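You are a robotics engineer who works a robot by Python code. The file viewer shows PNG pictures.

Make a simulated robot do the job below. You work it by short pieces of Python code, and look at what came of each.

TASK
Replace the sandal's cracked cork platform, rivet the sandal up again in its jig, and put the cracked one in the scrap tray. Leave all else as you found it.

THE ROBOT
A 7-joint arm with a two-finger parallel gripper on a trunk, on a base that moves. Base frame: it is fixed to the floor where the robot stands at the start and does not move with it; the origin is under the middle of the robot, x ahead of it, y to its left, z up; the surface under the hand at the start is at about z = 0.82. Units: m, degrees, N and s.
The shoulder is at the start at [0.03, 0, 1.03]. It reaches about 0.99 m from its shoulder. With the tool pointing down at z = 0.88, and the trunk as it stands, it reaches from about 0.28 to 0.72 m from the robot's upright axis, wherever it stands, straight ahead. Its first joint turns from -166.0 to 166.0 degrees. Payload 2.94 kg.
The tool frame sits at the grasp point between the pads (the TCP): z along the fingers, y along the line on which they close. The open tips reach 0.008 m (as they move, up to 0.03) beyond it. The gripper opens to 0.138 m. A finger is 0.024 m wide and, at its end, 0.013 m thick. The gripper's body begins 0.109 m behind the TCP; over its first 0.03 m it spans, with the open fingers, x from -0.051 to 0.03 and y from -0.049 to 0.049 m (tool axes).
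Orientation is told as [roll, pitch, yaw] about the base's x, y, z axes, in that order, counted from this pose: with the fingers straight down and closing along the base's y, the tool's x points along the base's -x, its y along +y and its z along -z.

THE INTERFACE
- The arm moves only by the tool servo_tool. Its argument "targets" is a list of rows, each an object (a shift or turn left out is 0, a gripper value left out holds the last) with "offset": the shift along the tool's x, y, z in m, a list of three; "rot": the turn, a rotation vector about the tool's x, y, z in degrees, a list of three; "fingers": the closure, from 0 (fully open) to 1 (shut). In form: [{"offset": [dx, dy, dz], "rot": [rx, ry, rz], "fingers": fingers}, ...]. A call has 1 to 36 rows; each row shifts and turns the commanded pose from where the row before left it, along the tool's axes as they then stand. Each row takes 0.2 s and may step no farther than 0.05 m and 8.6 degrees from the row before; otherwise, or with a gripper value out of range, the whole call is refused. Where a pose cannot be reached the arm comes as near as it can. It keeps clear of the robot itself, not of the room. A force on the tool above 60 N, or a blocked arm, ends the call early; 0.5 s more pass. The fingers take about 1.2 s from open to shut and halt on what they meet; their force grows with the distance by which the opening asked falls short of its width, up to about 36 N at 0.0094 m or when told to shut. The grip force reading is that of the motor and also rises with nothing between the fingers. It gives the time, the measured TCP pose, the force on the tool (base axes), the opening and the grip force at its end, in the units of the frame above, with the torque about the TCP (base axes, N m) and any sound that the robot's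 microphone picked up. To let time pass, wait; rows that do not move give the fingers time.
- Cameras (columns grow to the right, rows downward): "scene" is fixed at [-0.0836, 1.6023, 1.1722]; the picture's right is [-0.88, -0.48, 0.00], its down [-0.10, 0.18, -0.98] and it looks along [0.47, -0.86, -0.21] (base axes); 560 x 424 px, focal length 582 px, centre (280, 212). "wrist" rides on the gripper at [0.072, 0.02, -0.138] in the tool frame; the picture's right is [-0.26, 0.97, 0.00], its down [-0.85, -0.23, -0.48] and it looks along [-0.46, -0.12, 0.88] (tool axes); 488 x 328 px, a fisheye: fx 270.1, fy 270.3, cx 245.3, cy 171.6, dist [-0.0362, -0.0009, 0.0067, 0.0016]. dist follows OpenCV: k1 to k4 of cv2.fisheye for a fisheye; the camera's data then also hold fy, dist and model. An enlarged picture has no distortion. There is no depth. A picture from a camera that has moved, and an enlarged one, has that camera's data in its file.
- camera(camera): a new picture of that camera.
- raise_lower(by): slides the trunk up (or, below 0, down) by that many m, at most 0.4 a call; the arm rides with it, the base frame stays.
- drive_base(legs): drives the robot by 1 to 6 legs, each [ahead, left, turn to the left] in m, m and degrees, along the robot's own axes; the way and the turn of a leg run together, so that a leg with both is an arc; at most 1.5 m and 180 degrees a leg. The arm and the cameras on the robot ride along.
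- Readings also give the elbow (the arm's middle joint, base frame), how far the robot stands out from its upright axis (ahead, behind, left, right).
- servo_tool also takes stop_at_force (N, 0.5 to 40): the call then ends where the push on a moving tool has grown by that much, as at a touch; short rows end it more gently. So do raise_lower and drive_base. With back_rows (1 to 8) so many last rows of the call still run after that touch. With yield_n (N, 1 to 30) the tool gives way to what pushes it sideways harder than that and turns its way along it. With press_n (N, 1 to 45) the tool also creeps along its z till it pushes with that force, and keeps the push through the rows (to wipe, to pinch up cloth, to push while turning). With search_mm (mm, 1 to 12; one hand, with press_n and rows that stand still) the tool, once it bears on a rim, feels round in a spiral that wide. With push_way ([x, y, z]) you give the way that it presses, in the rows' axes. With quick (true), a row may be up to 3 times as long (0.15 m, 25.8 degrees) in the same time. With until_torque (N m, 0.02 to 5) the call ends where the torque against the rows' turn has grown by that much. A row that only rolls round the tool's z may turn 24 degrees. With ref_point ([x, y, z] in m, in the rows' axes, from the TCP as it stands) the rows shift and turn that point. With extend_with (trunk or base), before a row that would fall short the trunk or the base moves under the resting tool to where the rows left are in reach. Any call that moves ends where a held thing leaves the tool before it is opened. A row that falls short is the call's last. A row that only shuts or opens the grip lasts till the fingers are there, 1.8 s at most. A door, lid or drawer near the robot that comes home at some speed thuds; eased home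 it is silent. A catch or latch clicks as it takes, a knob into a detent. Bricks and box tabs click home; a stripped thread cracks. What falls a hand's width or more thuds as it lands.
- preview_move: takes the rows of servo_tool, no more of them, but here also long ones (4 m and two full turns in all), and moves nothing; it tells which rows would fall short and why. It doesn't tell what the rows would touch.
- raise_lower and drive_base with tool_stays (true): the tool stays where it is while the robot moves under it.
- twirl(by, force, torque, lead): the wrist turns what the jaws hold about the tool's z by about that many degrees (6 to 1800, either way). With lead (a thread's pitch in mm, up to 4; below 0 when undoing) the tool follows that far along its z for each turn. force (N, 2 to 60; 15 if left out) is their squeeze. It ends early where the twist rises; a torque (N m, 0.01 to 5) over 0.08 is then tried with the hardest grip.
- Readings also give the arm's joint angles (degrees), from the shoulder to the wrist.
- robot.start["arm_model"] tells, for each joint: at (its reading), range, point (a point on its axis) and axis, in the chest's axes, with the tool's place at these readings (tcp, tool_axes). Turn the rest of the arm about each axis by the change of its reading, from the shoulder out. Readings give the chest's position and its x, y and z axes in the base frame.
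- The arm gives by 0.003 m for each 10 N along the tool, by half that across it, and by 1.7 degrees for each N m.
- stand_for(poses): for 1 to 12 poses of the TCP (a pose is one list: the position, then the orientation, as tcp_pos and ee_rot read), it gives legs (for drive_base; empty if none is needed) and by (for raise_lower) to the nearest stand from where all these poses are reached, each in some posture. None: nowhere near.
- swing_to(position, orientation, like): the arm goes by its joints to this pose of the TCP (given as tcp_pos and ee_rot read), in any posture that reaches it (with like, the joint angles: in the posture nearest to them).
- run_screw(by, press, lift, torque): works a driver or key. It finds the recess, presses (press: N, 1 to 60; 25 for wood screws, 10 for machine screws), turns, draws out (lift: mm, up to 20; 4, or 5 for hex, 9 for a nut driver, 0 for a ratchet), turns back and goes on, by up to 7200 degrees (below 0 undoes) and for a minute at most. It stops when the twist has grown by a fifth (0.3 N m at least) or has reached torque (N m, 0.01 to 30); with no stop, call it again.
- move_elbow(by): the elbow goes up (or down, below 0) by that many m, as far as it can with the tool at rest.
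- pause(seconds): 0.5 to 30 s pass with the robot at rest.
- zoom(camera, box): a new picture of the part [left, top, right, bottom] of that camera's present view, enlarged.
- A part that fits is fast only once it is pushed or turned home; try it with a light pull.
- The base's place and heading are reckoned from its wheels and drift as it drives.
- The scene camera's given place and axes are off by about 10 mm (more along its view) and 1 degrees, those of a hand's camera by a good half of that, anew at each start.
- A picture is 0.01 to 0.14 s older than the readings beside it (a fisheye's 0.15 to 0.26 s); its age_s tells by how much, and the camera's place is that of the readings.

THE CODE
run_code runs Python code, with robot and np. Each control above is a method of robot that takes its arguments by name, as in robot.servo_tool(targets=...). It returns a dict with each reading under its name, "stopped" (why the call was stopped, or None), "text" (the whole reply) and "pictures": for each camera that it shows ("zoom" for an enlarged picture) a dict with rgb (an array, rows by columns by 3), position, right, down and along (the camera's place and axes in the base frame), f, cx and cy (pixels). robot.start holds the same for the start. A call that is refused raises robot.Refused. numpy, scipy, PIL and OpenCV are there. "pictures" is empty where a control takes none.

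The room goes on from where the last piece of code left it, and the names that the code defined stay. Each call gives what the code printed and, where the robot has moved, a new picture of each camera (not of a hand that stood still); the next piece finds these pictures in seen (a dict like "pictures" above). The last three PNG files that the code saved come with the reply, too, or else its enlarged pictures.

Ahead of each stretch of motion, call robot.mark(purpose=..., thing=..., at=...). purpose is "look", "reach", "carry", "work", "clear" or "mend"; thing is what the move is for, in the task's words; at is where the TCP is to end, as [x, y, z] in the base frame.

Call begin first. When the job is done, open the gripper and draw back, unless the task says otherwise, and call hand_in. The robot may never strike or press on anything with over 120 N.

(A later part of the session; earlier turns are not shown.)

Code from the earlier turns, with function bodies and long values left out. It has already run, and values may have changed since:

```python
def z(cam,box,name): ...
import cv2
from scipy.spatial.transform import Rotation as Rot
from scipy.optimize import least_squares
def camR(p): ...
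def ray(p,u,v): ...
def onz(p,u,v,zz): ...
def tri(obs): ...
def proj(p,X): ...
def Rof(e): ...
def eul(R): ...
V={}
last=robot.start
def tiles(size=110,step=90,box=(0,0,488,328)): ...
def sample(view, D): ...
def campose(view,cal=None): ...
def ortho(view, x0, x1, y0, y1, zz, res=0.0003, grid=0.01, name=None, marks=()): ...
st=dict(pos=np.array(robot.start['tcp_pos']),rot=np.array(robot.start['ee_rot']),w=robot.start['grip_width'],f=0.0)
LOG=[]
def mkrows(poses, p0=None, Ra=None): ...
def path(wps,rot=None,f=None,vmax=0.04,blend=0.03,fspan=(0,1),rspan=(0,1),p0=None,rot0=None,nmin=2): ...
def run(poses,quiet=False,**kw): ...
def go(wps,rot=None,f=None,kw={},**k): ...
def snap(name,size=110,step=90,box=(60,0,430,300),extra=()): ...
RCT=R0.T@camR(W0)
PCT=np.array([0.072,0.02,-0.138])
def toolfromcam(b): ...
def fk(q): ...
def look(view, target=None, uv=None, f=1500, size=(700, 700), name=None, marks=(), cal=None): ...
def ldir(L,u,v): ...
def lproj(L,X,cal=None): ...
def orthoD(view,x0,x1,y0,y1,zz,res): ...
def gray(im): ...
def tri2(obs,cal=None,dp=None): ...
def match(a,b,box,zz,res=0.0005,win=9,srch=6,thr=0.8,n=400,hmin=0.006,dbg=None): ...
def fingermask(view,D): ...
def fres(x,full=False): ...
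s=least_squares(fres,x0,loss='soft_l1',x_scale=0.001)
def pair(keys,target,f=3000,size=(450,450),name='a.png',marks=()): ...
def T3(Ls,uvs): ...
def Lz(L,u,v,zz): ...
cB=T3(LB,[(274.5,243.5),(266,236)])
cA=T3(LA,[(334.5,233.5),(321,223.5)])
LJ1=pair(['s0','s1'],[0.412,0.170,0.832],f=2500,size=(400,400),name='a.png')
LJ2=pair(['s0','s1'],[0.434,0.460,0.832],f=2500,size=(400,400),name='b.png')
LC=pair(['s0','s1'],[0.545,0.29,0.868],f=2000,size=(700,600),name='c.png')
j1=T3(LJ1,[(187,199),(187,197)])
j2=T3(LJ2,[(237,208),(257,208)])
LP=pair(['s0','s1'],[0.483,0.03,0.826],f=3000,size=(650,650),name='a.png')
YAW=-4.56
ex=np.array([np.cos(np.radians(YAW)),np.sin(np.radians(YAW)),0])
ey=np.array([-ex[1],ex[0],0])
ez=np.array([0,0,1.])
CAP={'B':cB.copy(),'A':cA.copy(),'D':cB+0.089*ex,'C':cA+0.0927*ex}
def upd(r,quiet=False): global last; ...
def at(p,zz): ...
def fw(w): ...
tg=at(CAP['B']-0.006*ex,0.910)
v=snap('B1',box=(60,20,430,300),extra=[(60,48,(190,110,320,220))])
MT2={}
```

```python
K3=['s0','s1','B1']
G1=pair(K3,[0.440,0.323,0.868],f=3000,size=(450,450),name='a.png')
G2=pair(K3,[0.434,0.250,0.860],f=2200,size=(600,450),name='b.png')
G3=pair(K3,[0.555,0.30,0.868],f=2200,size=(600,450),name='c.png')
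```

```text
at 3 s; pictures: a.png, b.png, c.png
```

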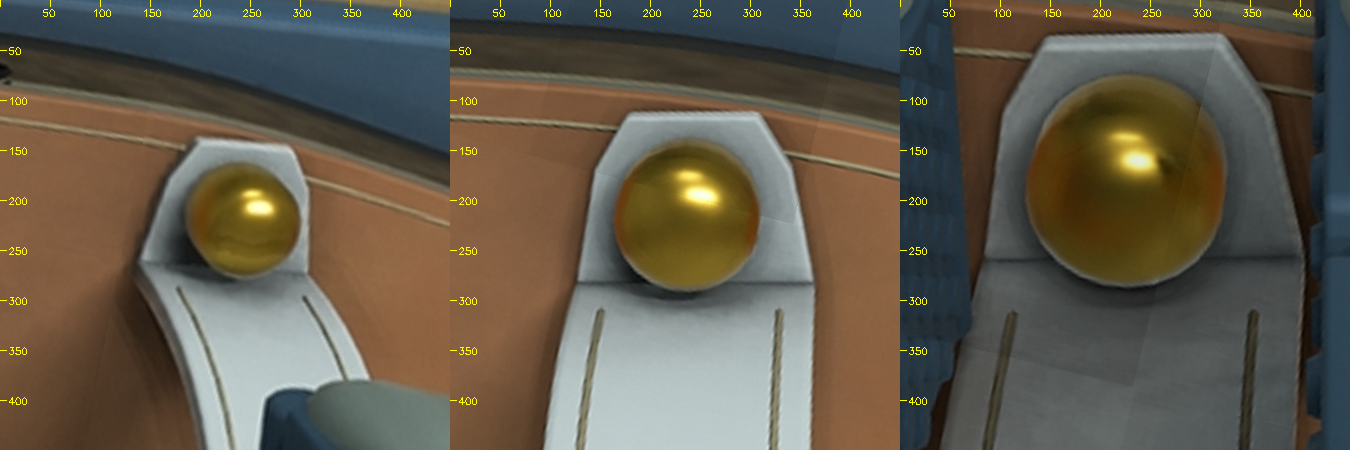

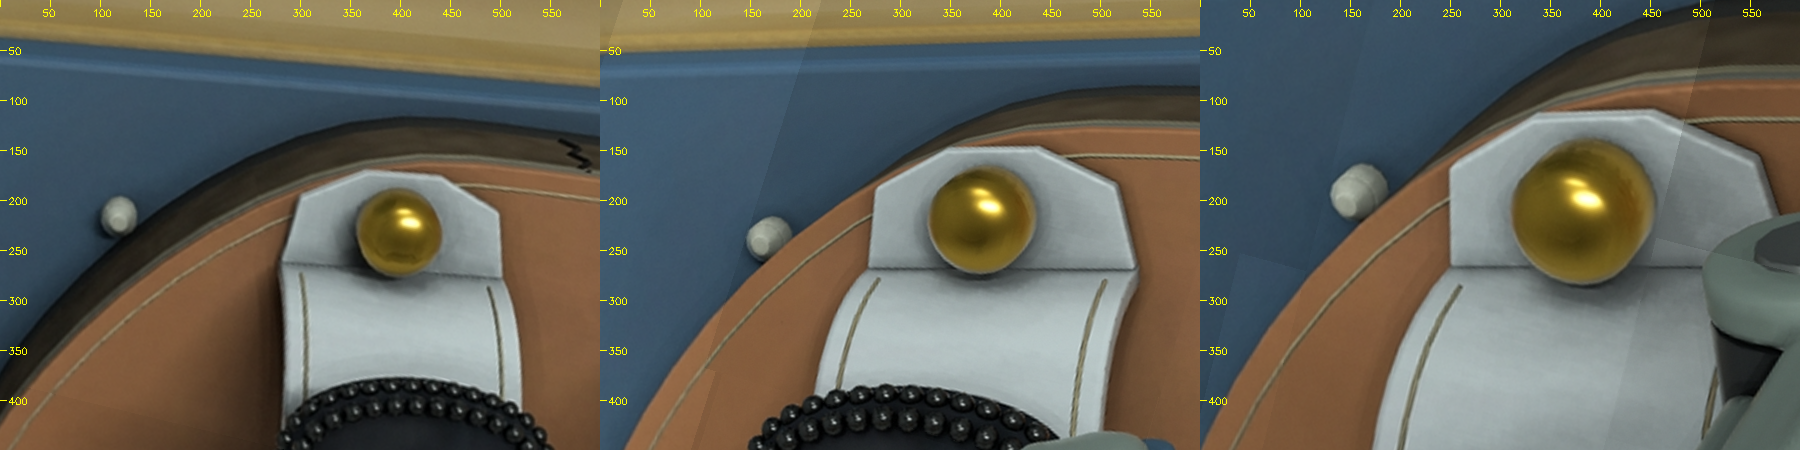

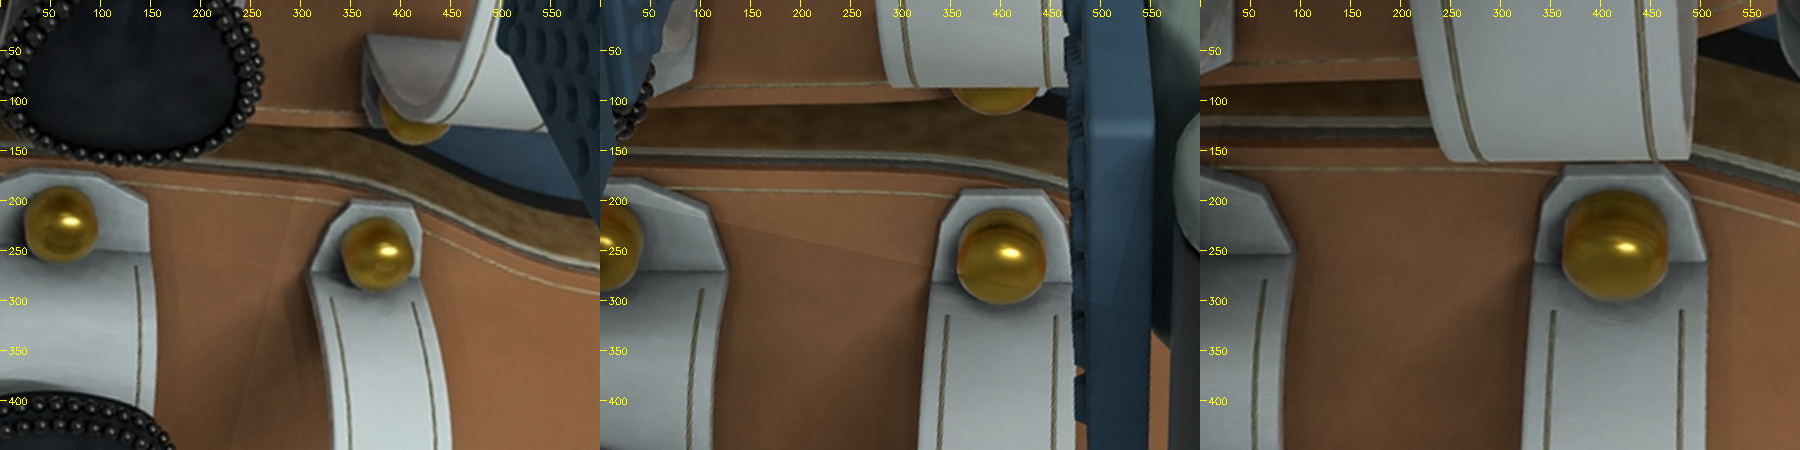

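```python
G4=pair(K3,[0.445,0.430,0.835],f=1600,size=(600,400),name='a.png')
G5=pair(K3,[0.42,0.14,0.83],f=1600,size=(600,400),name='b.png')
G6=pair(K3,[0.53,0.03,0.83],f=1600,size=(500,600),name='c.png')
```

```text
at 3 s; pictures: a.png, b.png, c.png
```

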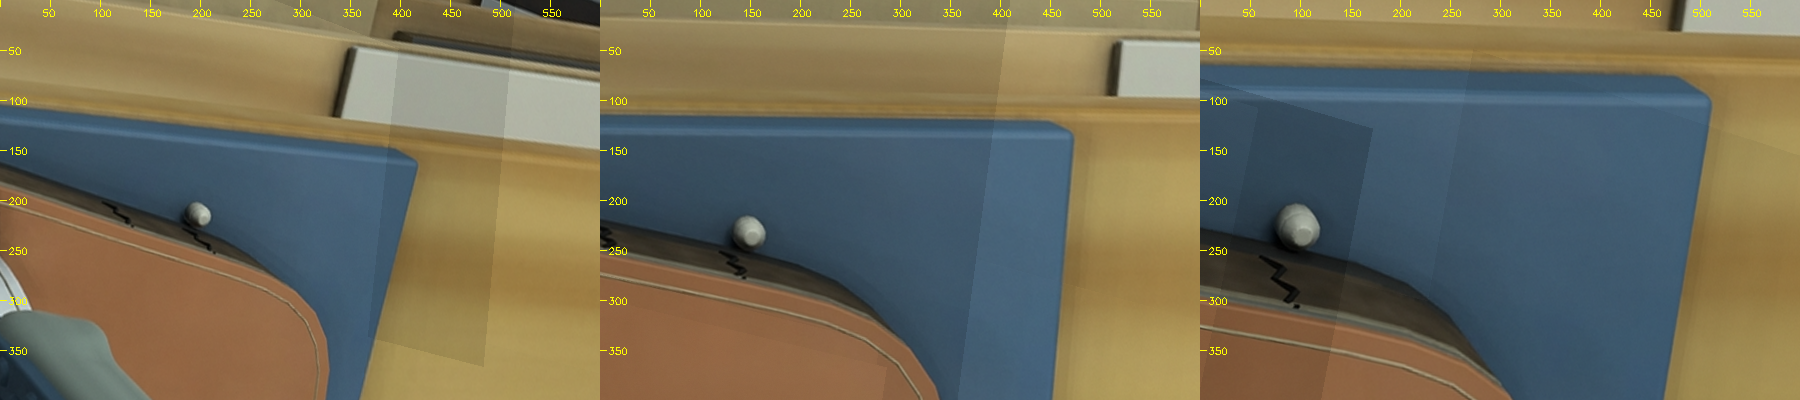

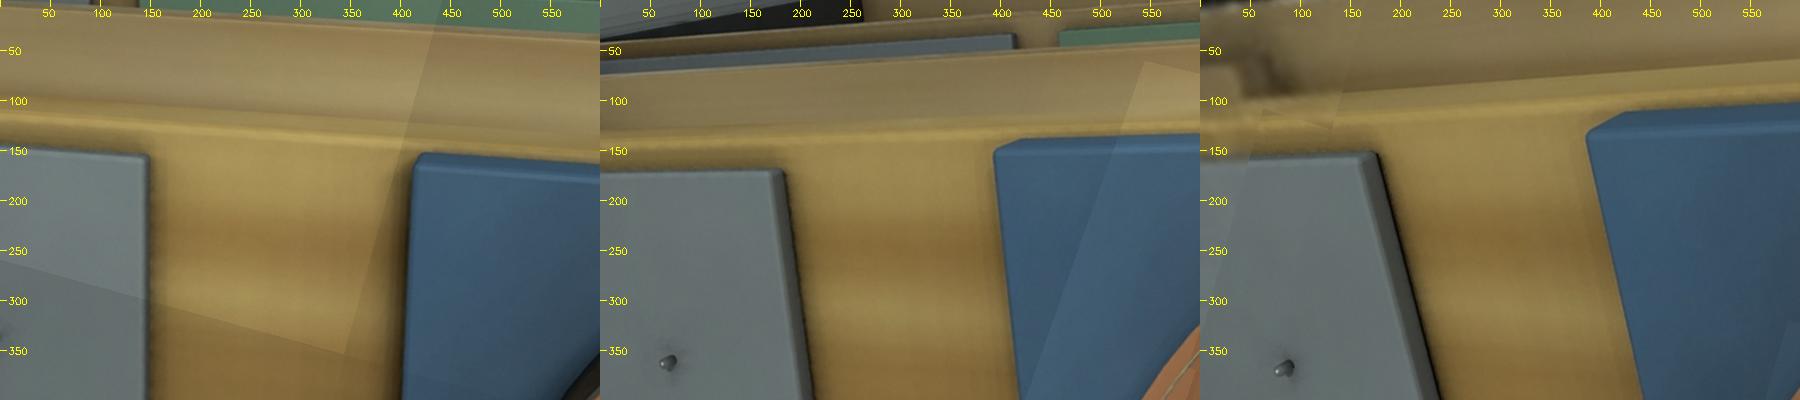

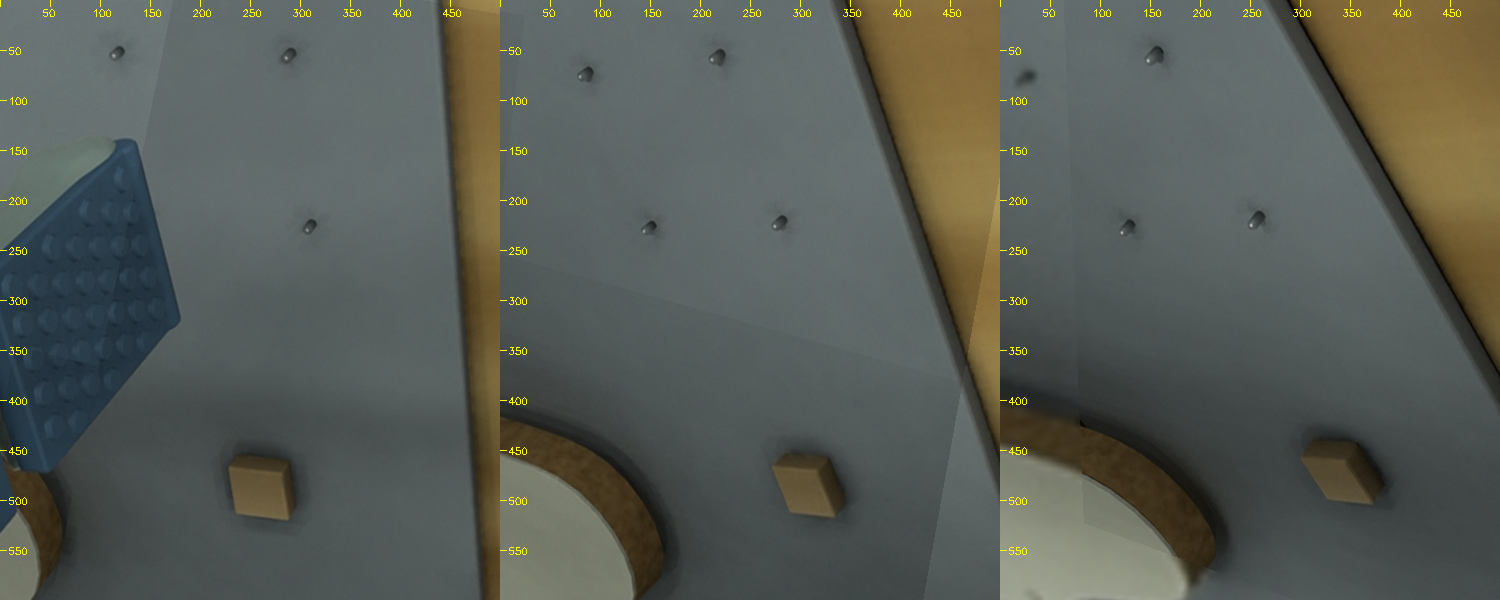

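```python
PT={}
def addpt(name,G,uvs,sig=1.0):
    for L,uv in zip(G,uvs):
        if uv is not None: PT.setdefault(name,[]).append((L['k'],ldir(L,*uv),sig/L['f']))
addpt('capB',G1,[(243.5,220),(237.5,215),(226,180.5)],1.5)
addpt('stB1',G1,[(179,288),(151,309),(113.5,312)],1.5)
addpt('stB2',G1,[(304.5,297),(329,310),(354,311)],1.5)
addpt('ftB1',G1,[(141,261),(128,281),(85,257)],2)
addpt('ftB2',G1,[(307,273),(363,283),(402,259)],2)
addpt('capA',G2,[(399,232.5),(382,220.5),(384,211)],1.2)
addpt('stA1',G2,[(301.5,273),(279,279),(261,286)],1.2)
addpt('stA2',G2,[(489,287),(505,280),None],1.2)
addpt('ftA1',G2,[(282,262),(268,268),(250,266)],1.5)
addpt('tA1',G2,[(301,196),(277,188),(251,168)],1.5)
addpt('tA2',G2,[(498,214),(519,184),(559,156)],1.5)
addpt('peg1',G2,[(119,217),(169,239),(159,191)],1.5)
addpt('capoB',G3,[(378,254),(401.5,256),(415.5,245)],1.2)
addpt('stoB1',G3,[(331.5,297),(347.5,315),(353.5,310)],1.2)
addpt('stoB2',G3,[(413,302),(456.5,316),(482,310)],1.2)
addpt('stoA2',G3,[(136,266),(102.5,289),(65.5,280)],1.2)
addpt('ftoA2',G3,[(149,254),(127,271),(95,254)],1.5)
addpt('ftoB1',G3,[(311,270),(333,281),(334,262)],1.5)
addpt('peg2',G4,[(198,214),(148.5,233),(97.5,227)],1)
addpt('crk',G4,[(214,252.5),(144,277.5),(97,306.5)],0.8)
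addpt('jig2',G4,[(417,163),(473,133),(511,101)],1.5)
addpt('jig1',G5,[(413,166),(394,151),(387,133)],1.5)
addpt('brd',G5,[(147,158),(178,172),(167,156)],2)
addpt('pin1',G6,[(117.5,53),(85.5,74),None],0.8)
addpt('pin2',G6,[(289,56),(217,57),(155,55.5)],0.8)
addpt('pin3',G6,[(309.5,227),(279.5,222.5),(257,219.5)],0.8)
addpt('pin4',G6,[None,(149.5,227.5),(127.5,227.5)],0.8)
addpt('blk1',G6,[(237,515),(289,513),(328,499)],1.5)
addpt('blk2',G6,[(290,520),(335,517),(372,504)],1.5)
LEVEL=[(['capB','capA','capoB'],0.0002),(['stB1','stB2','stoB1','stoB2'],0.0003),(['jig1','jig2'],0.0003),(['pin1','pin2','pin3','pin4'],0.0003),(['peg1','peg2'],0.0002),(['ftB1','ftB2','ftA1','ftoA2','ftoB1'],0.0003)]
def ba(keys,sp=0.0007,sr=0.15,verbose=True):
    names=[n for n in PT if sum(o[0] in keys for o in PT[n])>=2]
    X0=np.array([tri2([(k,d) for k,d,_ in PT[n] if k in keys])[0] for n in names]);nk=len(keys)
    base={k:toolfromcam(V[k]['base']) for k in keys}
    def cams(x):
        o=PCT+RCT@x[3:6];Rc=RCT@Rot.from_rotvec(x[:3]).as_matrix();C={}
        for i,k in enumerate(keys):
            e=x[14+6*i:20+6*i];p,R=base[k];R2=Rot.from_rotvec(e[:3]).as_matrix()@R;p2=p+e[3:]
            C[k]=(p2+R2@o,R2@Rc)
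        return C
    def res(x):
        C=cams(x);X=dict(zip(names,x[14+6*nk:].reshape(-1,3)));r=[]
        for n in names:
            for k,d,sg in PT[n]:
                if k in C:
                    e=C[k][1].T@(X[n]-C[k][0]);r+=list((e/np.linalg.norm(e)-d)/sg)
        for grp,sg in LEVEL:
            zs=np.array([X[n][2] for n in grp if n in X]);r+=list((zs-zs.mean())/sg)
        for i in range(nk): e=x[14+6*i:20+6*i];r+=list(e[:3]/np.radians(sr))+list(e[3:]/sp)
        return np.r_[r,fres(x[:14])]
    x0=np.r_[s.x,np.zeros(6*nk),X0.ravel()]
    q=least_squares(res,x0,loss='soft_l1',x_scale=0.001)
    if verbose:
        print('cost',q.cost,'cal rot',np.degrees(q.x[:3]),'cam in tool',PCT+RCT@q.x[3:6],q.x[6:14])
        for i,k in enumerate(keys): print(k,np.round(np.degrees(q.x[14+6*i:17+6*i]),2),np.round(q.x[17+6*i:20+6*i]*1000,2))
    return q,dict(zip(names,q.x[14+6*nk:].reshape(-1,3))),cams(q.x)
MT=[]
for sp,sr in [(0.0001,0.02),(0.0007,0.15),(0.002,0.5)]:
    q,X,C=ba(K3,sp,sr)
    print({k:X[k] for k in ['capB','capA','capoB','ftB1','jig1','jig2','pin1','pin2','pin3']},np.linalg.norm(X['pin1']-X['pin2']),np.linalg.norm(X['pin3']-X['pin2']),np.linalg.norm(X['jig1']-X['jig2']))
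```

```text
cost 68.18697733744149 cal rot [ 0.835  -0.5244 -0.1564] cam in tool [ 0.0745  0.018  -0.1429] [0.0121 0.0334 0.0131 0.013  0.0369 0.0081 0.0298 0.001 ]
s0 [ 0.   -0.01  0.01] [ 0.01 -0.02  0.05]
s1 [-0.1   0.02  0.01] [-0.72 -0.09 -0.65]
B1 [ 0.03 -0.   -0.05] [0.24 0.15 0.06]
{'capB': array([0.4358, 0.3239, 0.8693]), 'capA': array([0.4291, 0.264 , 0.8693]), 'capoB': array([0.5565, 0.3142, 0.8692]), 'ftB1': array([0.4425, 0.3128, 0.8652]), 'jig1': array([0.4074, 0.1672, 0.8325]), 'jig2': array([0.4313, 0.4665, 0.8324]), 'pin1': array([0.4495, 0.0062, 0.8292]), 'pin2': array([0.4537, 0.056 , 0.8291]), 'pin3': array([0.5034, 0.0521, 0.8291])} 0.04998314358057677 0.04991038973949234 0.3002191104234349
cost 39.49799836929607 cal rot [ 0.7916 -0.5142 -0.1504] cam in tool [ 0.0745  0.018  -0.1427] [0.0121 0.0333 0.0131 0.013  0.0368 0.0081 0.0297 0.001 ]
s0 [ 0.08 -0.09  0.05] [-0.1  -0.12  0.2 ]
s1 [-0.17  0.03  0.02] [-0.4   0.02 -0.87]
B1 [ 0.07 -0.02 -0.07] [0.57 0.1  0.41]
{'capB': array([0.436 , 0.3239, 0.8701]), 'capA': array([0.4293, 0.2642, 0.8701]), 'capoB': array([0.5564, 0.3143, 0.8701]), 'ftB1': array([0.4426, 0.3128, 0.866 ]), 'jig1': array([0.4078, 0.1675, 0.8331]), 'jig2': array([0.4316, 0.4662, 0.8331]), 'pin1': array([0.4499, 0.0068, 0.8297]), 'pin2': array([0.454 , 0.0565, 0.8297]), 'pin3': array([0.5037, 0.0525, 0.8296])} 0.04988062557876115 0.049855499957502214 0.2995888636009013
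cost 36.91284238364568 cal rot [ 0.9567 -0.6113 -0.1733] cam in tool [ 0.0741  0.0182 -0.143 ] [0.0121 0.0335 0.013  0.0131 0.0368 0.0081 0.0299 0.001 ]
s0 [ 0.17 -0.32  0.06] [-0.21 -0.2   0.18]
s1 [-0.14 -0.17  0.03] [-0.37  0.06 -0.77]
B1 [ 0.1  -0.22 -0.07] [0.6  0.14 0.57]
{'capB': array([0.436 , 0.324 , 0.8703]), 'capA': array([0.4293, 0.2642, 0.8703]), 'capoB': array([0.5564, 0.3143, 0.8703]), 'ftB1': array([0.4426, 0.3129, 0.8662]), 'jig1': array([0.4077, 0.1677, 0.8334]), 'jig2': array([0.4317, 0.4662, 0.8334]), 'pin1': array([0.4497, 0.0071, 0.8302]), 'pin2': array([0.4538, 0.0568, 0.8301]), 'pin3': array([0.5035, 0.0528, 0.83  ])} 0.04980386054039734 0.04981536317543475 0.2994372232946537
at 3 s; pictures: none, as the robot has not moved
```

```python
q,X,C=ba(K3,0.0005,0.1)
CAL=q.x[:6].copy();s.x[:]=q.x[:14]
for k in K3: V[k]['fix']=C[k]
def campose(view,cal=None):
    if cal is None and 'fix' in view: return view['fix']
    cal=CAL if cal is None else cal
    Rc=camR(view['base']);return np.array(view['base']['position'])+Rc@cal[3:6],Rc@Rot.from_rotvec(cal[:3]).as_matrix()
def camtool(): return PCT+RCT@CAL[3:6],RCT@Rot.from_rotvec(CAL[:3]).as_matrix()
def toolof(view):
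    o,Rc=campose(view);ot,Rt=camtool();R=Rc@Rt.T;return o-R@ot,R
CAP={'B':X['capB'].copy(),'A':X['capA'].copy(),'D':X['capB']+0.089*ex,'C':X['capA']+0.0927*ex}
print(CAP,toolof(V['B1'])[0],eul(toolof(V['B1'])[1]))
cmd=dict(pos=np.array([0.4317,0.3247,0.9102]),rot=np.array([0.16,0.23,-4.81]))
def run(poses,quiet=False,**kw):
    rows=mkrows(poses,cmd['pos'],Rof(cmd['rot']));r=robot.servo_tool(targets=rows,**kw)
    fs=[x['fingers'] for x in rows if 'fingers' in x]
    if fs: st['f']=fs[-1]
    upd(r,quiet)
    if r['stopped'] or 'press_n' in kw or 'yield_n' in kw: cmd['pos']=st['pos'].copy();cmd['rot']=st['rot'].copy()
    else: cmd['pos']=np.array(poses[-1][0]);cmd['rot']=eul(poses[-1][1])
    LOG[-1]['cmd']=(cmd['pos'].copy(),cmd['rot'].copy())
    if not quiet: print('   meas-cmd mm',np.round((st['pos']-cmd['pos'])*1000,1),np.round(st['rot']-cmd['rot'],2))
    return r
def go(wps,rot=None,f=None,kw={},**k): return run(path(wps,rot,f,p0=cmd['pos'],rot0=cmd['rot'],**k),**kw)
def grip(f,n=1): return run([(cmd['pos'],Rof(cmd['rot']),f)]*n)
tg=at(CAP['B']-0.006*ex,0.897);d=tg-toolof(V['B1'])[0];print(tg,d)
go([cmd['pos']+d],rot=[0,0,YAW],vmax=0.005,kw=dict(stop_at_force=4))
v=snap('B2',box=(60,20,430,300),extra=[(60,48,(190,110,320,220))])
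L=look(v,target=CAP['B'],f=2500,size=(800,700),name='a.png',marks=[CAP['B']])
S=z('scene',[345,195,385,235],'b.png')
```

```text
cost 41.50203982145712 cal rot [ 0.7807 -0.493  -0.1484] cam in tool [ 0.0746  0.018  -0.1427] [0.0121 0.0333 0.0132 0.013  0.0368 0.0081 0.0297 0.001 ]
s0 [ 0.05 -0.07  0.04] [-0.06 -0.09  0.18]
s1 [-0.17  0.04  0.02] [-0.41 -0.01 -0.91]
B1 [ 0.07 -0.01 -0.07] [0.57 0.1  0.32]
{'B': array([0.436 , 0.3239, 0.87  ]), 'A': array([0.4293, 0.2641, 0.87  ]), 'D': array([0.5247, 0.3168, 0.87  ]), 'C': array([0.5217, 0.2568, 0.87  ])} [0.4306 0.3261 0.9081] [ 0.2433  0.2553 -4.878 ]
[0.43   0.3244 0.897 ] [-0.0006 -0.0017 -0.0111]
t 4.4 pos [0.4302 0.3222 0.8985] rot [ 0.17  0.39 -4.84] F [0.1, 1.2, -0.2] M [0.01, 0.0, -0.01] w 0.022 g 0.1 stop None []
   meas-cmd mm [-0.9 -0.8 -0.5] [ 0.17  0.39 -0.28]
b.png (424, 560, 3) {'position': array([-0.0836,  1.6023,  1.1722]), 'right': array([-0.8753, -0.4835,  0.    ]), 'down': array([-0.1003,  0.1816, -0.9782]), 'along': array([ 0.473 , -0.8563, -0.2075]), 'f': 6174.1, 'cx': -621.0, 'cy': 180.2, 'age_s': 0.03}
at 4 s; pictures: scene, wrist, a.png, b.png
```

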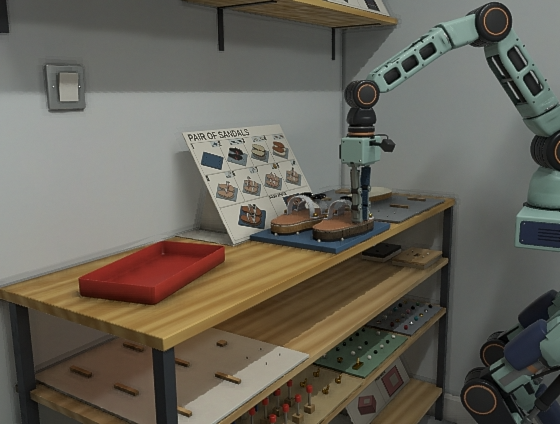

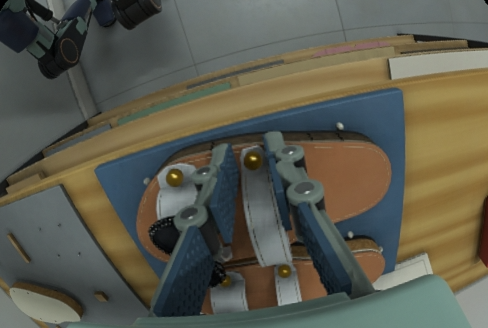

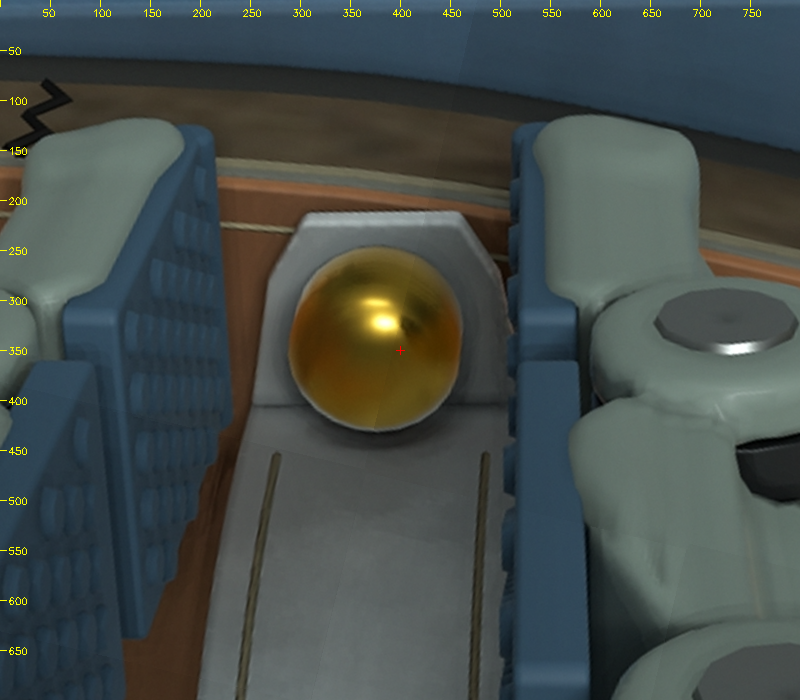

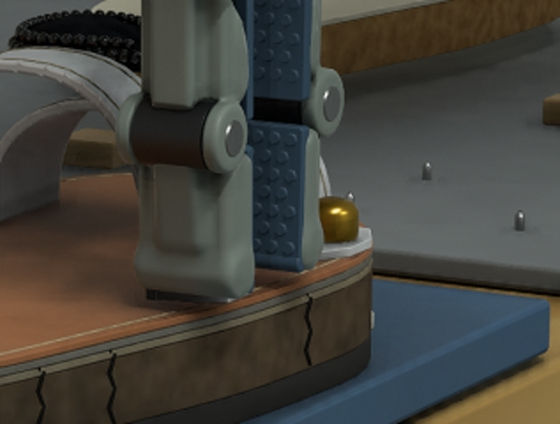

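```python
LM={n:dict(X=X[n].copy(),refs=[o[0] for o in PT[n]]) for n in X}
def patch(view,P,half,res,pose=None,R2=None):
    g=np.arange(-half,half+1)*res;o,Rc=campose(view) if pose is None else pose
    Pp=P+g[:,None,None]*np.array([1.,0,0])+g[None,:,None]*np.array([0,1.,0]);D=(Pp-o)@Rc
    return sample(view,D/np.linalg.norm(D,axis=-1,keepdims=True))
def feat(im):
    a=np.log(im.astype(np.float32)+12);return cv2.GaussianBlur(a,(0,0),1.0)-cv2.GaussianBlur(a,(0,0),12)
def ncc(A,B):
    s_=cv2.matchTemplate(B,A,cv2.TM_CCOEFF_NORMED);_,mx,_,(i,j)=cv2.minMaxLoc(s_);n=s_.shape[0]
    if not(0<i<n-1 and 0<j<n-1): return None
    H=np.array([[2*mx-s_[j,i-1]-s_[j,i+1],0],[0,2*mx-s_[j-1,i]-s_[j+1,i]]]);H[0,1]=H[1,0]=-(s_[j+1,i+1]+s_[j-1,i-1]-s_[j+1,i-1]-s_[j-1,i+1])/4
    if np.linalg.eigvalsh(H)[0]<=1e-4: return None
    dd=np.clip(np.linalg.solve(H,[(s_[j,i+1]-s_[j,i-1])/2,(s_[j+1,i]-s_[j-1,i])/2]),-1,1)
    return mx,i-(n-1)/2+dd[0],j-(n-1)/2+dd[1],np.linalg.eigvalsh(H)[0]
def prior(view):
    p,R=toolfromcam(view['base']);return p,R
def findlm(k,n,srch=0.004,thr=0.75):
    v=V[k];P=LM[n]['X'];o,Rc=campose(v);u=(P-o)/np.linalg.norm(P-o)
    c=Rc.T@u
    if c[2]<0.5: return None
    refs=[r for r in LM[n]['refs'] if r!=k]
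    if not refs: return None
    ref=max(refs,key=lambda r:u@(P-campose(V[r])[0])/np.linalg.norm(P-campose(V[r])[0]))
    res=0.0002;h=int(LM[n].get('r',0.0085 if n.startswith('cap') else 0.005)/res);S_=int(srch/res);pad=10
    A=feat(patch(V[ref],P,h+pad,res))[pad:-pad,pad:-pad];B=feat(patch(v,P,h+S_+pad,res))[pad:-pad,pad:-pad]
    m=ncc(np.ascontiguousarray(A),np.ascontiguousarray(B))
    if m is None or m[0]<thr: return None
    d=Rc.T@(P+np.array([m[2],m[1],0])*res-o);return d/np.linalg.norm(d),m[0]
def localize(k,skip=(),verbose=True,sp=0.001,sr=0.12):
    v=V[k];v.pop('fix',None);p0,Rr=prior(v);ot,Rt=camtool()
    for it in range(2):
        ob={}
        for n in LM:
            if n in skip or LM[n].get('off'): continue
            m=findlm(k,n,0.005 if it==0 else 0.0015)
            if m: ob[n]=m[0]
        def pose(e):
            R=Rot.from_rotvec(e[:3]).as_matrix()@Rr;return p0+e[3:]+R@ot,R@Rt
        def res(e):
            o,Rc=pose(e);r=[]
            for n,d in ob.items():
                c=Rc.T@(LM[n]['X']-o);D=np.linalg.norm(c);r+=list((c/D-d)/(0.0004+0.00005/D))
            return np.r_[r,e[:3]/np.radians(sr),e[3:]/sp]
        q=least_squares(res,np.zeros(6),loss='soft_l1',x_scale=0.001)
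        q=least_squares(res,q.x,loss='cauchy',f_scale=1.5,x_scale=0.001);v['fix']=pose(q.x)
    r=np.linalg.norm(res(q.x)[:-6].reshape(-1,3),axis=1);good=[n for n,e in zip(ob,r) if e<2.5];v['obs']={n:ob[n] for n in good}
    p,R=toolof(v)
    if verbose: print(k,'seen',p,np.round(eul(R),2),'n',len(good),'/',len(ob),'rms',round(float(np.sqrt(np.mean(r[r<2.5]**2))),2) if good else None,'corr',np.round(q.x[3:]*1000,1),np.round(np.degrees(q.x[:3]),2),'seen-cmd',np.round((p-cmd['pos'])*1000,1))
    return p,R
p,R=localize('B2');print(list(V['B2']['obs']),last['tcp_pos'],fk(last['joint angles'])[0]+last['chest position'])
print('cap in tool',R.T@(CAP['B']-p))
```

```text
B2 seen [0.4306 0.3242 0.8999] [ 0.06  0.19 -4.8 ] n 26 / 26 rms 0.51 corr [0.3 2.  1.3] [-0.12 -0.19  0.04] seen-cmd [-0.5  1.2  0.8]
['capB', 'stB1', 'ftB1', 'capA', 'stA1', 'ftA1', 'tA1', 'tA2', 'peg1', 'capoB', 'stoB1', 'stoB2', 'stoA2', 'ftoA2', 'ftoB1', 'peg2', 'crk', 'jig2', 'jig1', 'brd', 'pin1', 'pin2', 'pin3', 'pin4', 'blk1', 'blk2'] [0.4307, 0.323, 0.8984] [0.4306 0.3225 0.8982]
cap in tool [-0.0055  0.0001  0.0299]
at 4 s; pictures: none, as the robot has not moved
```

```python
print(V['B2']['base']['age_s'],[t['age_s'] for t in V['B2']['tiles']][:5])
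upd(robot.pause(seconds=0.5))
v=snap('B3',box=(60,20,430,300),extra=[(60,48,(190,110,320,220))])
p,R=localize('B3');print(last['tcp_pos'],fk(last['joint angles'])[0]+last['chest position'],v['base']['age_s'])
print('cap in tool',R.T@(CAP['B']-p))
```

```text
0.196 [0.196, 0.196, 0.196, 0.196, 0.196]
t 4.9 pos [0.4302 0.3222 0.8989] rot [ 0.18  0.38 -4.84] F [0.5, 0.3, -0.4] M [-0.02, 0.01, 0.02] w 0.022 g 0.0 stop None ['mean force: [0.58, 0.55, -0.29]']
B3 seen [0.4313 0.3238 0.8982] [ 0.07  0.19 -4.8 ] n 26 / 26 rms 0.62 corr [ 1.1  1.6 -0.6] [-0.13 -0.18  0.05] seen-cmd [ 0.2  0.8 -0.8]
[0.4306, 0.3229, 0.8986] [0.4307 0.3226 0.8991] 0.204
cap in tool [-0.0048  0.0004  0.0282]
at 5 s; pictures: scene, wrist, 146_zoom.png, 147_zoom.png, 148_zoom.png
```

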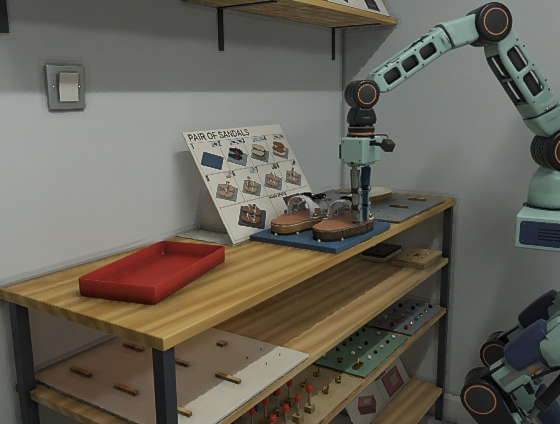

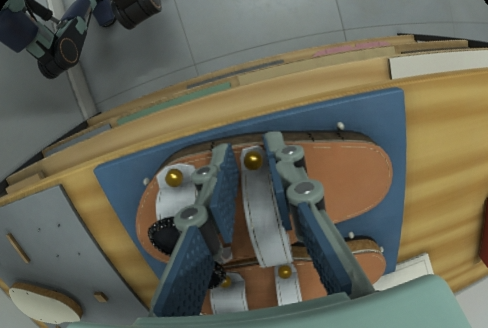

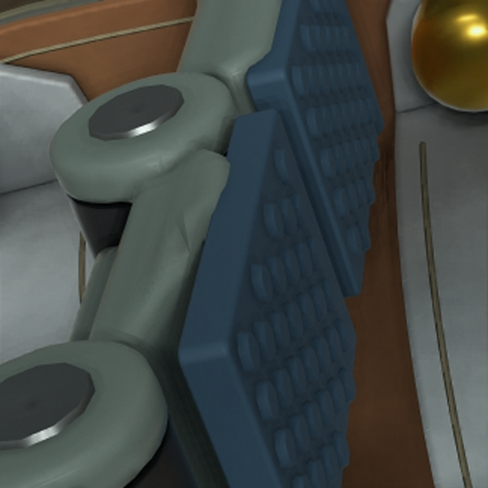

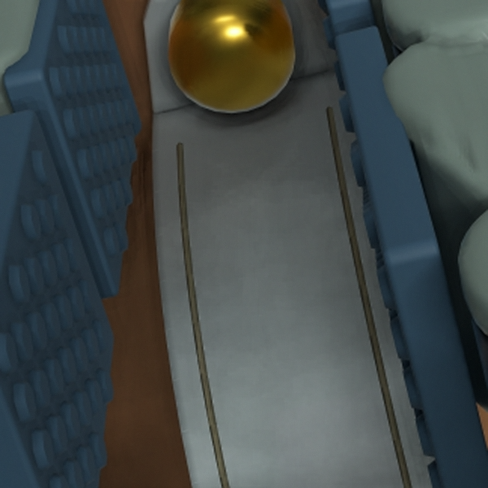

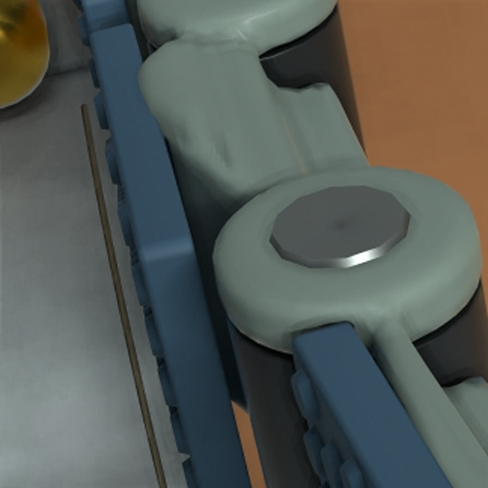

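```python
Rw=Rof([0,0,YAW])
p1_=cmd['pos']-0.001*ex+0.0003*ey-0.0015*ez
run([(p1_,Rw,fw(0.018)),(p1_,Rw,fw(0.018))])
grip(1.0)
upd(robot.pause(seconds=0.5))
v=snap('Bg',box=(60,20,430,300),extra=[(60,48,(190,110,320,220))])
p,R=localize('Bg',skip=['capB']);print('cap in tool',R.T@(CAP['B']-p))
L=look(v,target=CAP['B'],f=2500,size=(800,700),name='a.png',marks=[CAP['B']])
S=z('scene',[345,195,385,235],'b.png')
```

```text
t 5.4 pos [0.4294 0.3238 0.8984] rot [-0.15  0.09 -4.41] F [-0.8, -1.1, 0.0] M [-0.02, -0.02, 0.02] w 0.0175 g 0.0 stop None []
   meas-cmd mm [-0.7  0.4  0.9] [-0.15  0.09  0.15]
t 6.2 pos [0.4296 0.3236 0.8982] rot [-0.07  0.13 -4.47] F [-0.5, 0.3, 0.7] M [0.02, 0.01, 0.04] w 0.0132 g 36.1 stop None ['mean force: [-0.14, 0.47, 0.12]']
   meas-cmd mm [-0.5  0.3  0.6] [-0.07  0.13  0.09]
t 6.7 pos [0.4296 0.3236 0.8982] rot [-0.07  0.13 -4.47] F [-0.5, 0.5, -0.6] M [-0.01, -0.01, 0.02] w 0.0132 g 35.6 stop None ['mean force: [-0.03, 0.51, -0.35]']
Bg seen [0.4299 0.3244 0.8966] [-0.19 -0.01 -4.5 ] n 22 / 22 rms 0.92 corr [ 0.3  0.8 -1.6] [-0.12 -0.13 -0.03] seen-cmd [-0.3  1.  -1. ]
cap in tool [-0.0062  0.0001  0.0266]
b.png (424, 560, 3) {'position': array([-0.0836,  1.6023,  1.1722]), 'right': array([-0.8753, -0.4835,  0.    ]), 'down': array([-0.1003,  0.1816, -0.9782]), 'along': array([ 0.473 , -0.8563, -0.2075]), 'f': 6174.1, 'cx': -621.0, 'cy': 180.2, 'age_s': 0.032}
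at 7 s; pictures: scene, wrist, a.png, b.png
```

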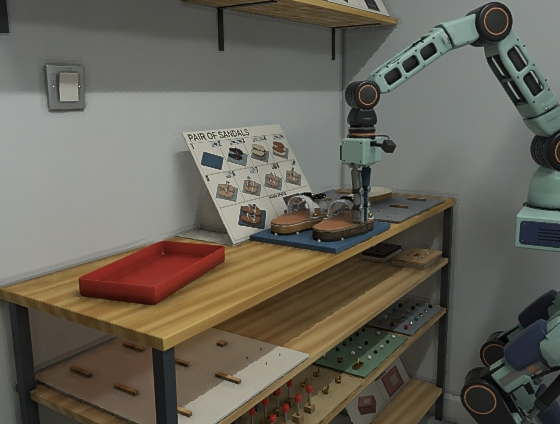

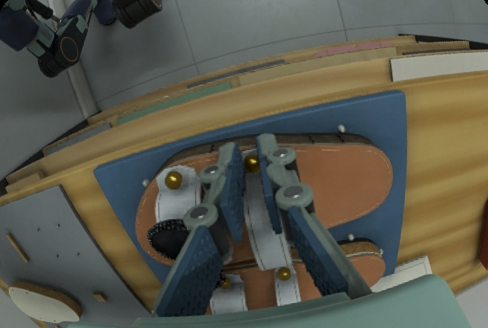

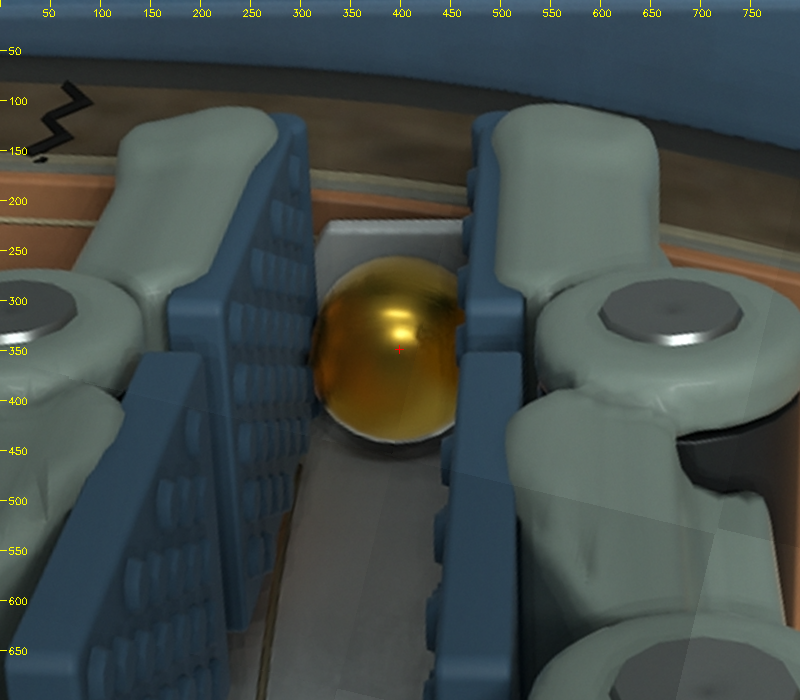

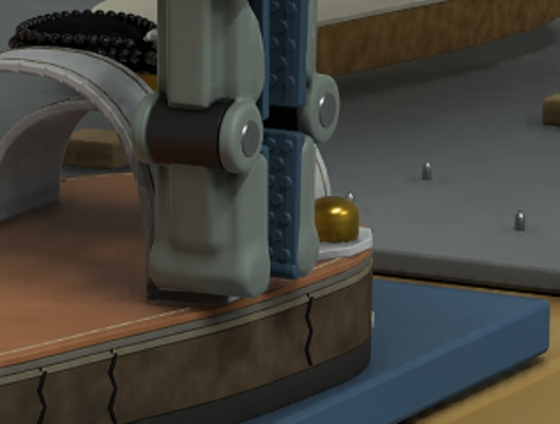

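```python
GR={'B':dict(view='Bg',seen=toolof(V['Bg']),cmd=cmd['pos'].copy())}
robot.mark(purpose='work',thing='rivet cap',at=list(cmd['pos']+0.012*ez))
go([cmd['pos']+0.012*ez],vmax=0.003,kw=dict(stop_at_force=25))
print(last['text'])
S=z('scene',[310,190,385,245],'b.png')
v=snap('Bu',box=None,extra=[(60,48,(190,110,320,220))])
L=look(v,target=CAP['B'],f=2500,size=(800,700),name='a.png',marks=[CAP['B']])
```

```text
t 8.3 pos [0.4291 0.3225 0.909 ] rot [-0.05  0.12 -4.48] F [0.5, -0.2, -2.9] M [0.01, 0.06, 0.03] w 0.0132 g 35.7 stop None []
   meas-cmd mm [-1.  -0.8 -0.6] [-0.05  0.12  0.08]
time_s: 8.3
tcp_pos: [0.4295, 0.3226, 0.9101]
ee_rot: [-0.1, 0.2, -4.5]
wrist_force: [0.5, -0.2, -2.9]
moment: [0.01, 0.06, 0.03]
grip_width: 0.0132
grasp_force: 35.7
joint angles: [-30.4, 27.9, 11.4, 93.7, -6.1, 59.2, 48.0]
elbow: [0.2002, 0.1031, 1.3346]
joints allow a turn about the tool's z of: [170.0, -260.0]
trunk travel left (down, up): [-0.25, 0.204]
robot x, y, heading: [0.0023, -0.0006, -0.0]
stands out: [0.482, 0.283, 0.374, 0.283]
chest position: [0.0007, -0.0005, 1.03]
chest axes: [[1.0, 0.0, -0.0002], [0.0, 1.0, -0.0001], [0.0002, 0.0001, 1.0]]
b.png (424, 560, 3) {'position': array([-0.0836,  1.6023,  1.1722]), 'right': array([-0.8753, -0.4835,  0.    ]), 'down': array([-0.1003,  0.1816, -0.9782]), 'along': array([ 0.473 , -0.8563, -0.2075]), 'f': 4349.1, 'cx': -224.0, 'cy': 170.9, 'age_s': 0.043}
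at 8 s; pictures: scene, wrist, b.png, a.png
```

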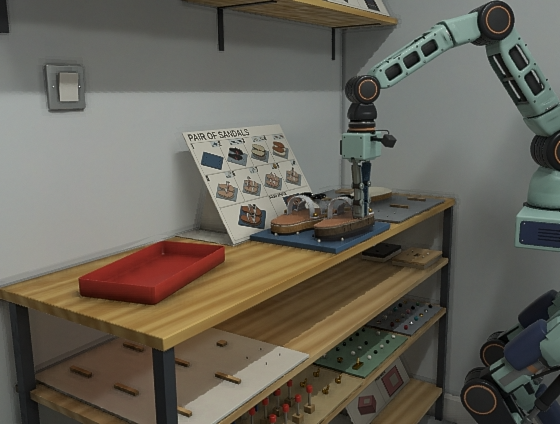

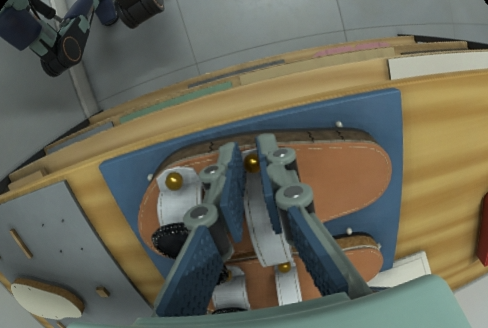

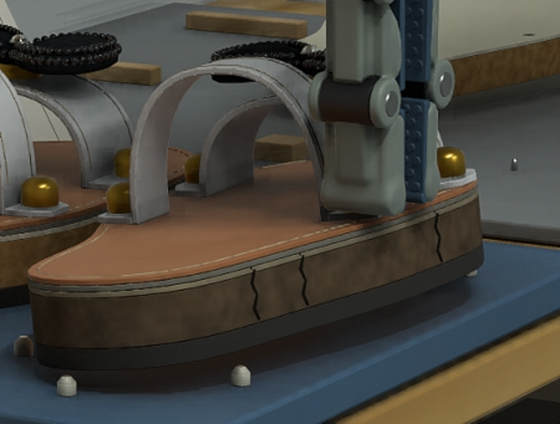

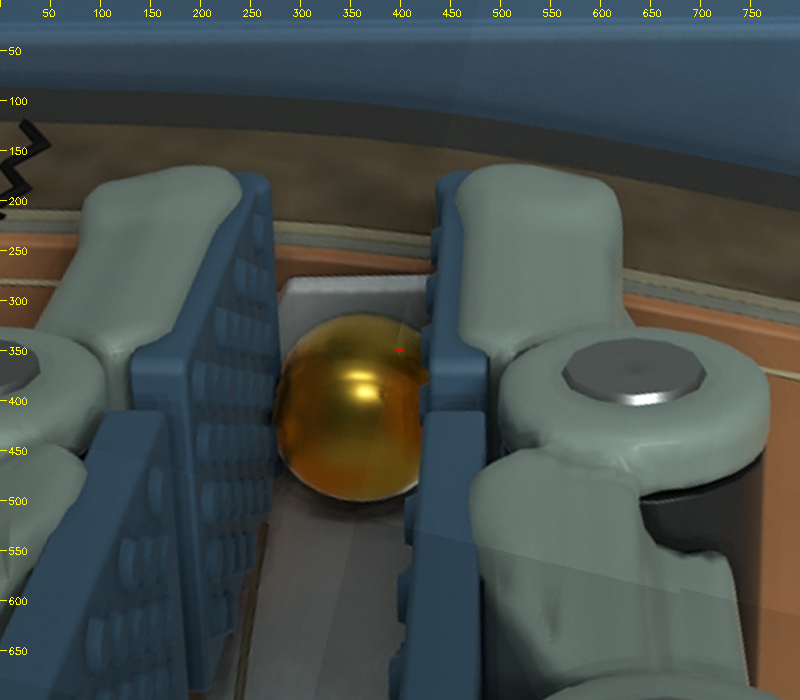

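```python
r=upd(robot.pause(seconds=1.0))
v=snap('Bu',box=(60,20,430,300),extra=[(60,48,(190,110,320,220))])
p,R=localize('Bu',skip=['capB','stB1','stB2','ftB1','ftB2','capA','stA1','stA2','ftA1','tA1','tA2','crk'])
ortho(v,0.39,0.60,0.15,0.48,0.835,res=0.0003,grid=0.02,name='a.png')
S=z('scene',[240,165,275,192],'b.png')
S=z('scene',[258,170,288,195],'c.png')
```

```text
t 9.3 pos [0.429  0.3226 0.9088] rot [-0.07  0.11 -4.47] F [0.4, -0.3, -3.0] M [0.01, 0.01, 0.02] w 0.0132 g 36.0 stop None ['mean force: [0.25, -0.25, -2.05]']
Bu seen [0.4297 0.3233 0.9086] [-0.18  0.1  -4.46] n 14 / 15 rms 0.32 corr [ 0.7  0.7 -0.2] [-0.11 -0.01  0.01] seen-cmd [-0.4 -0.1 -1. ]
b.png (424, 560, 3) {'position': array([-0.0836,  1.6023,  1.1722]), 'right': array([-0.8753, -0.4835,  0.    ]), 'down': array([-0.1003,  0.1816, -0.9782]), 'along': array([ 0.473 , -0.8563, -0.2075]), 'f': 9146.9, 'cx': 633.3, 'cy': 738.1, 'age_s': 0.039}
c.png (424, 560, 3) {'position': array([-0.0836,  1.6023,  1.1722]), 'right': array([-0.8753, -0.4835,  0.    ]), 'down': array([-0.1003,  0.1816, -0.9782]), 'along': array([ 0.473 , -0.8563, -0.2075]), 'f': 9319.4, 'cx': 392.0, 'cy': 684.0, 'age_s': 0.039}
at 9 s; pictures: scene, wrist, a.png, b.png, c.png
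```

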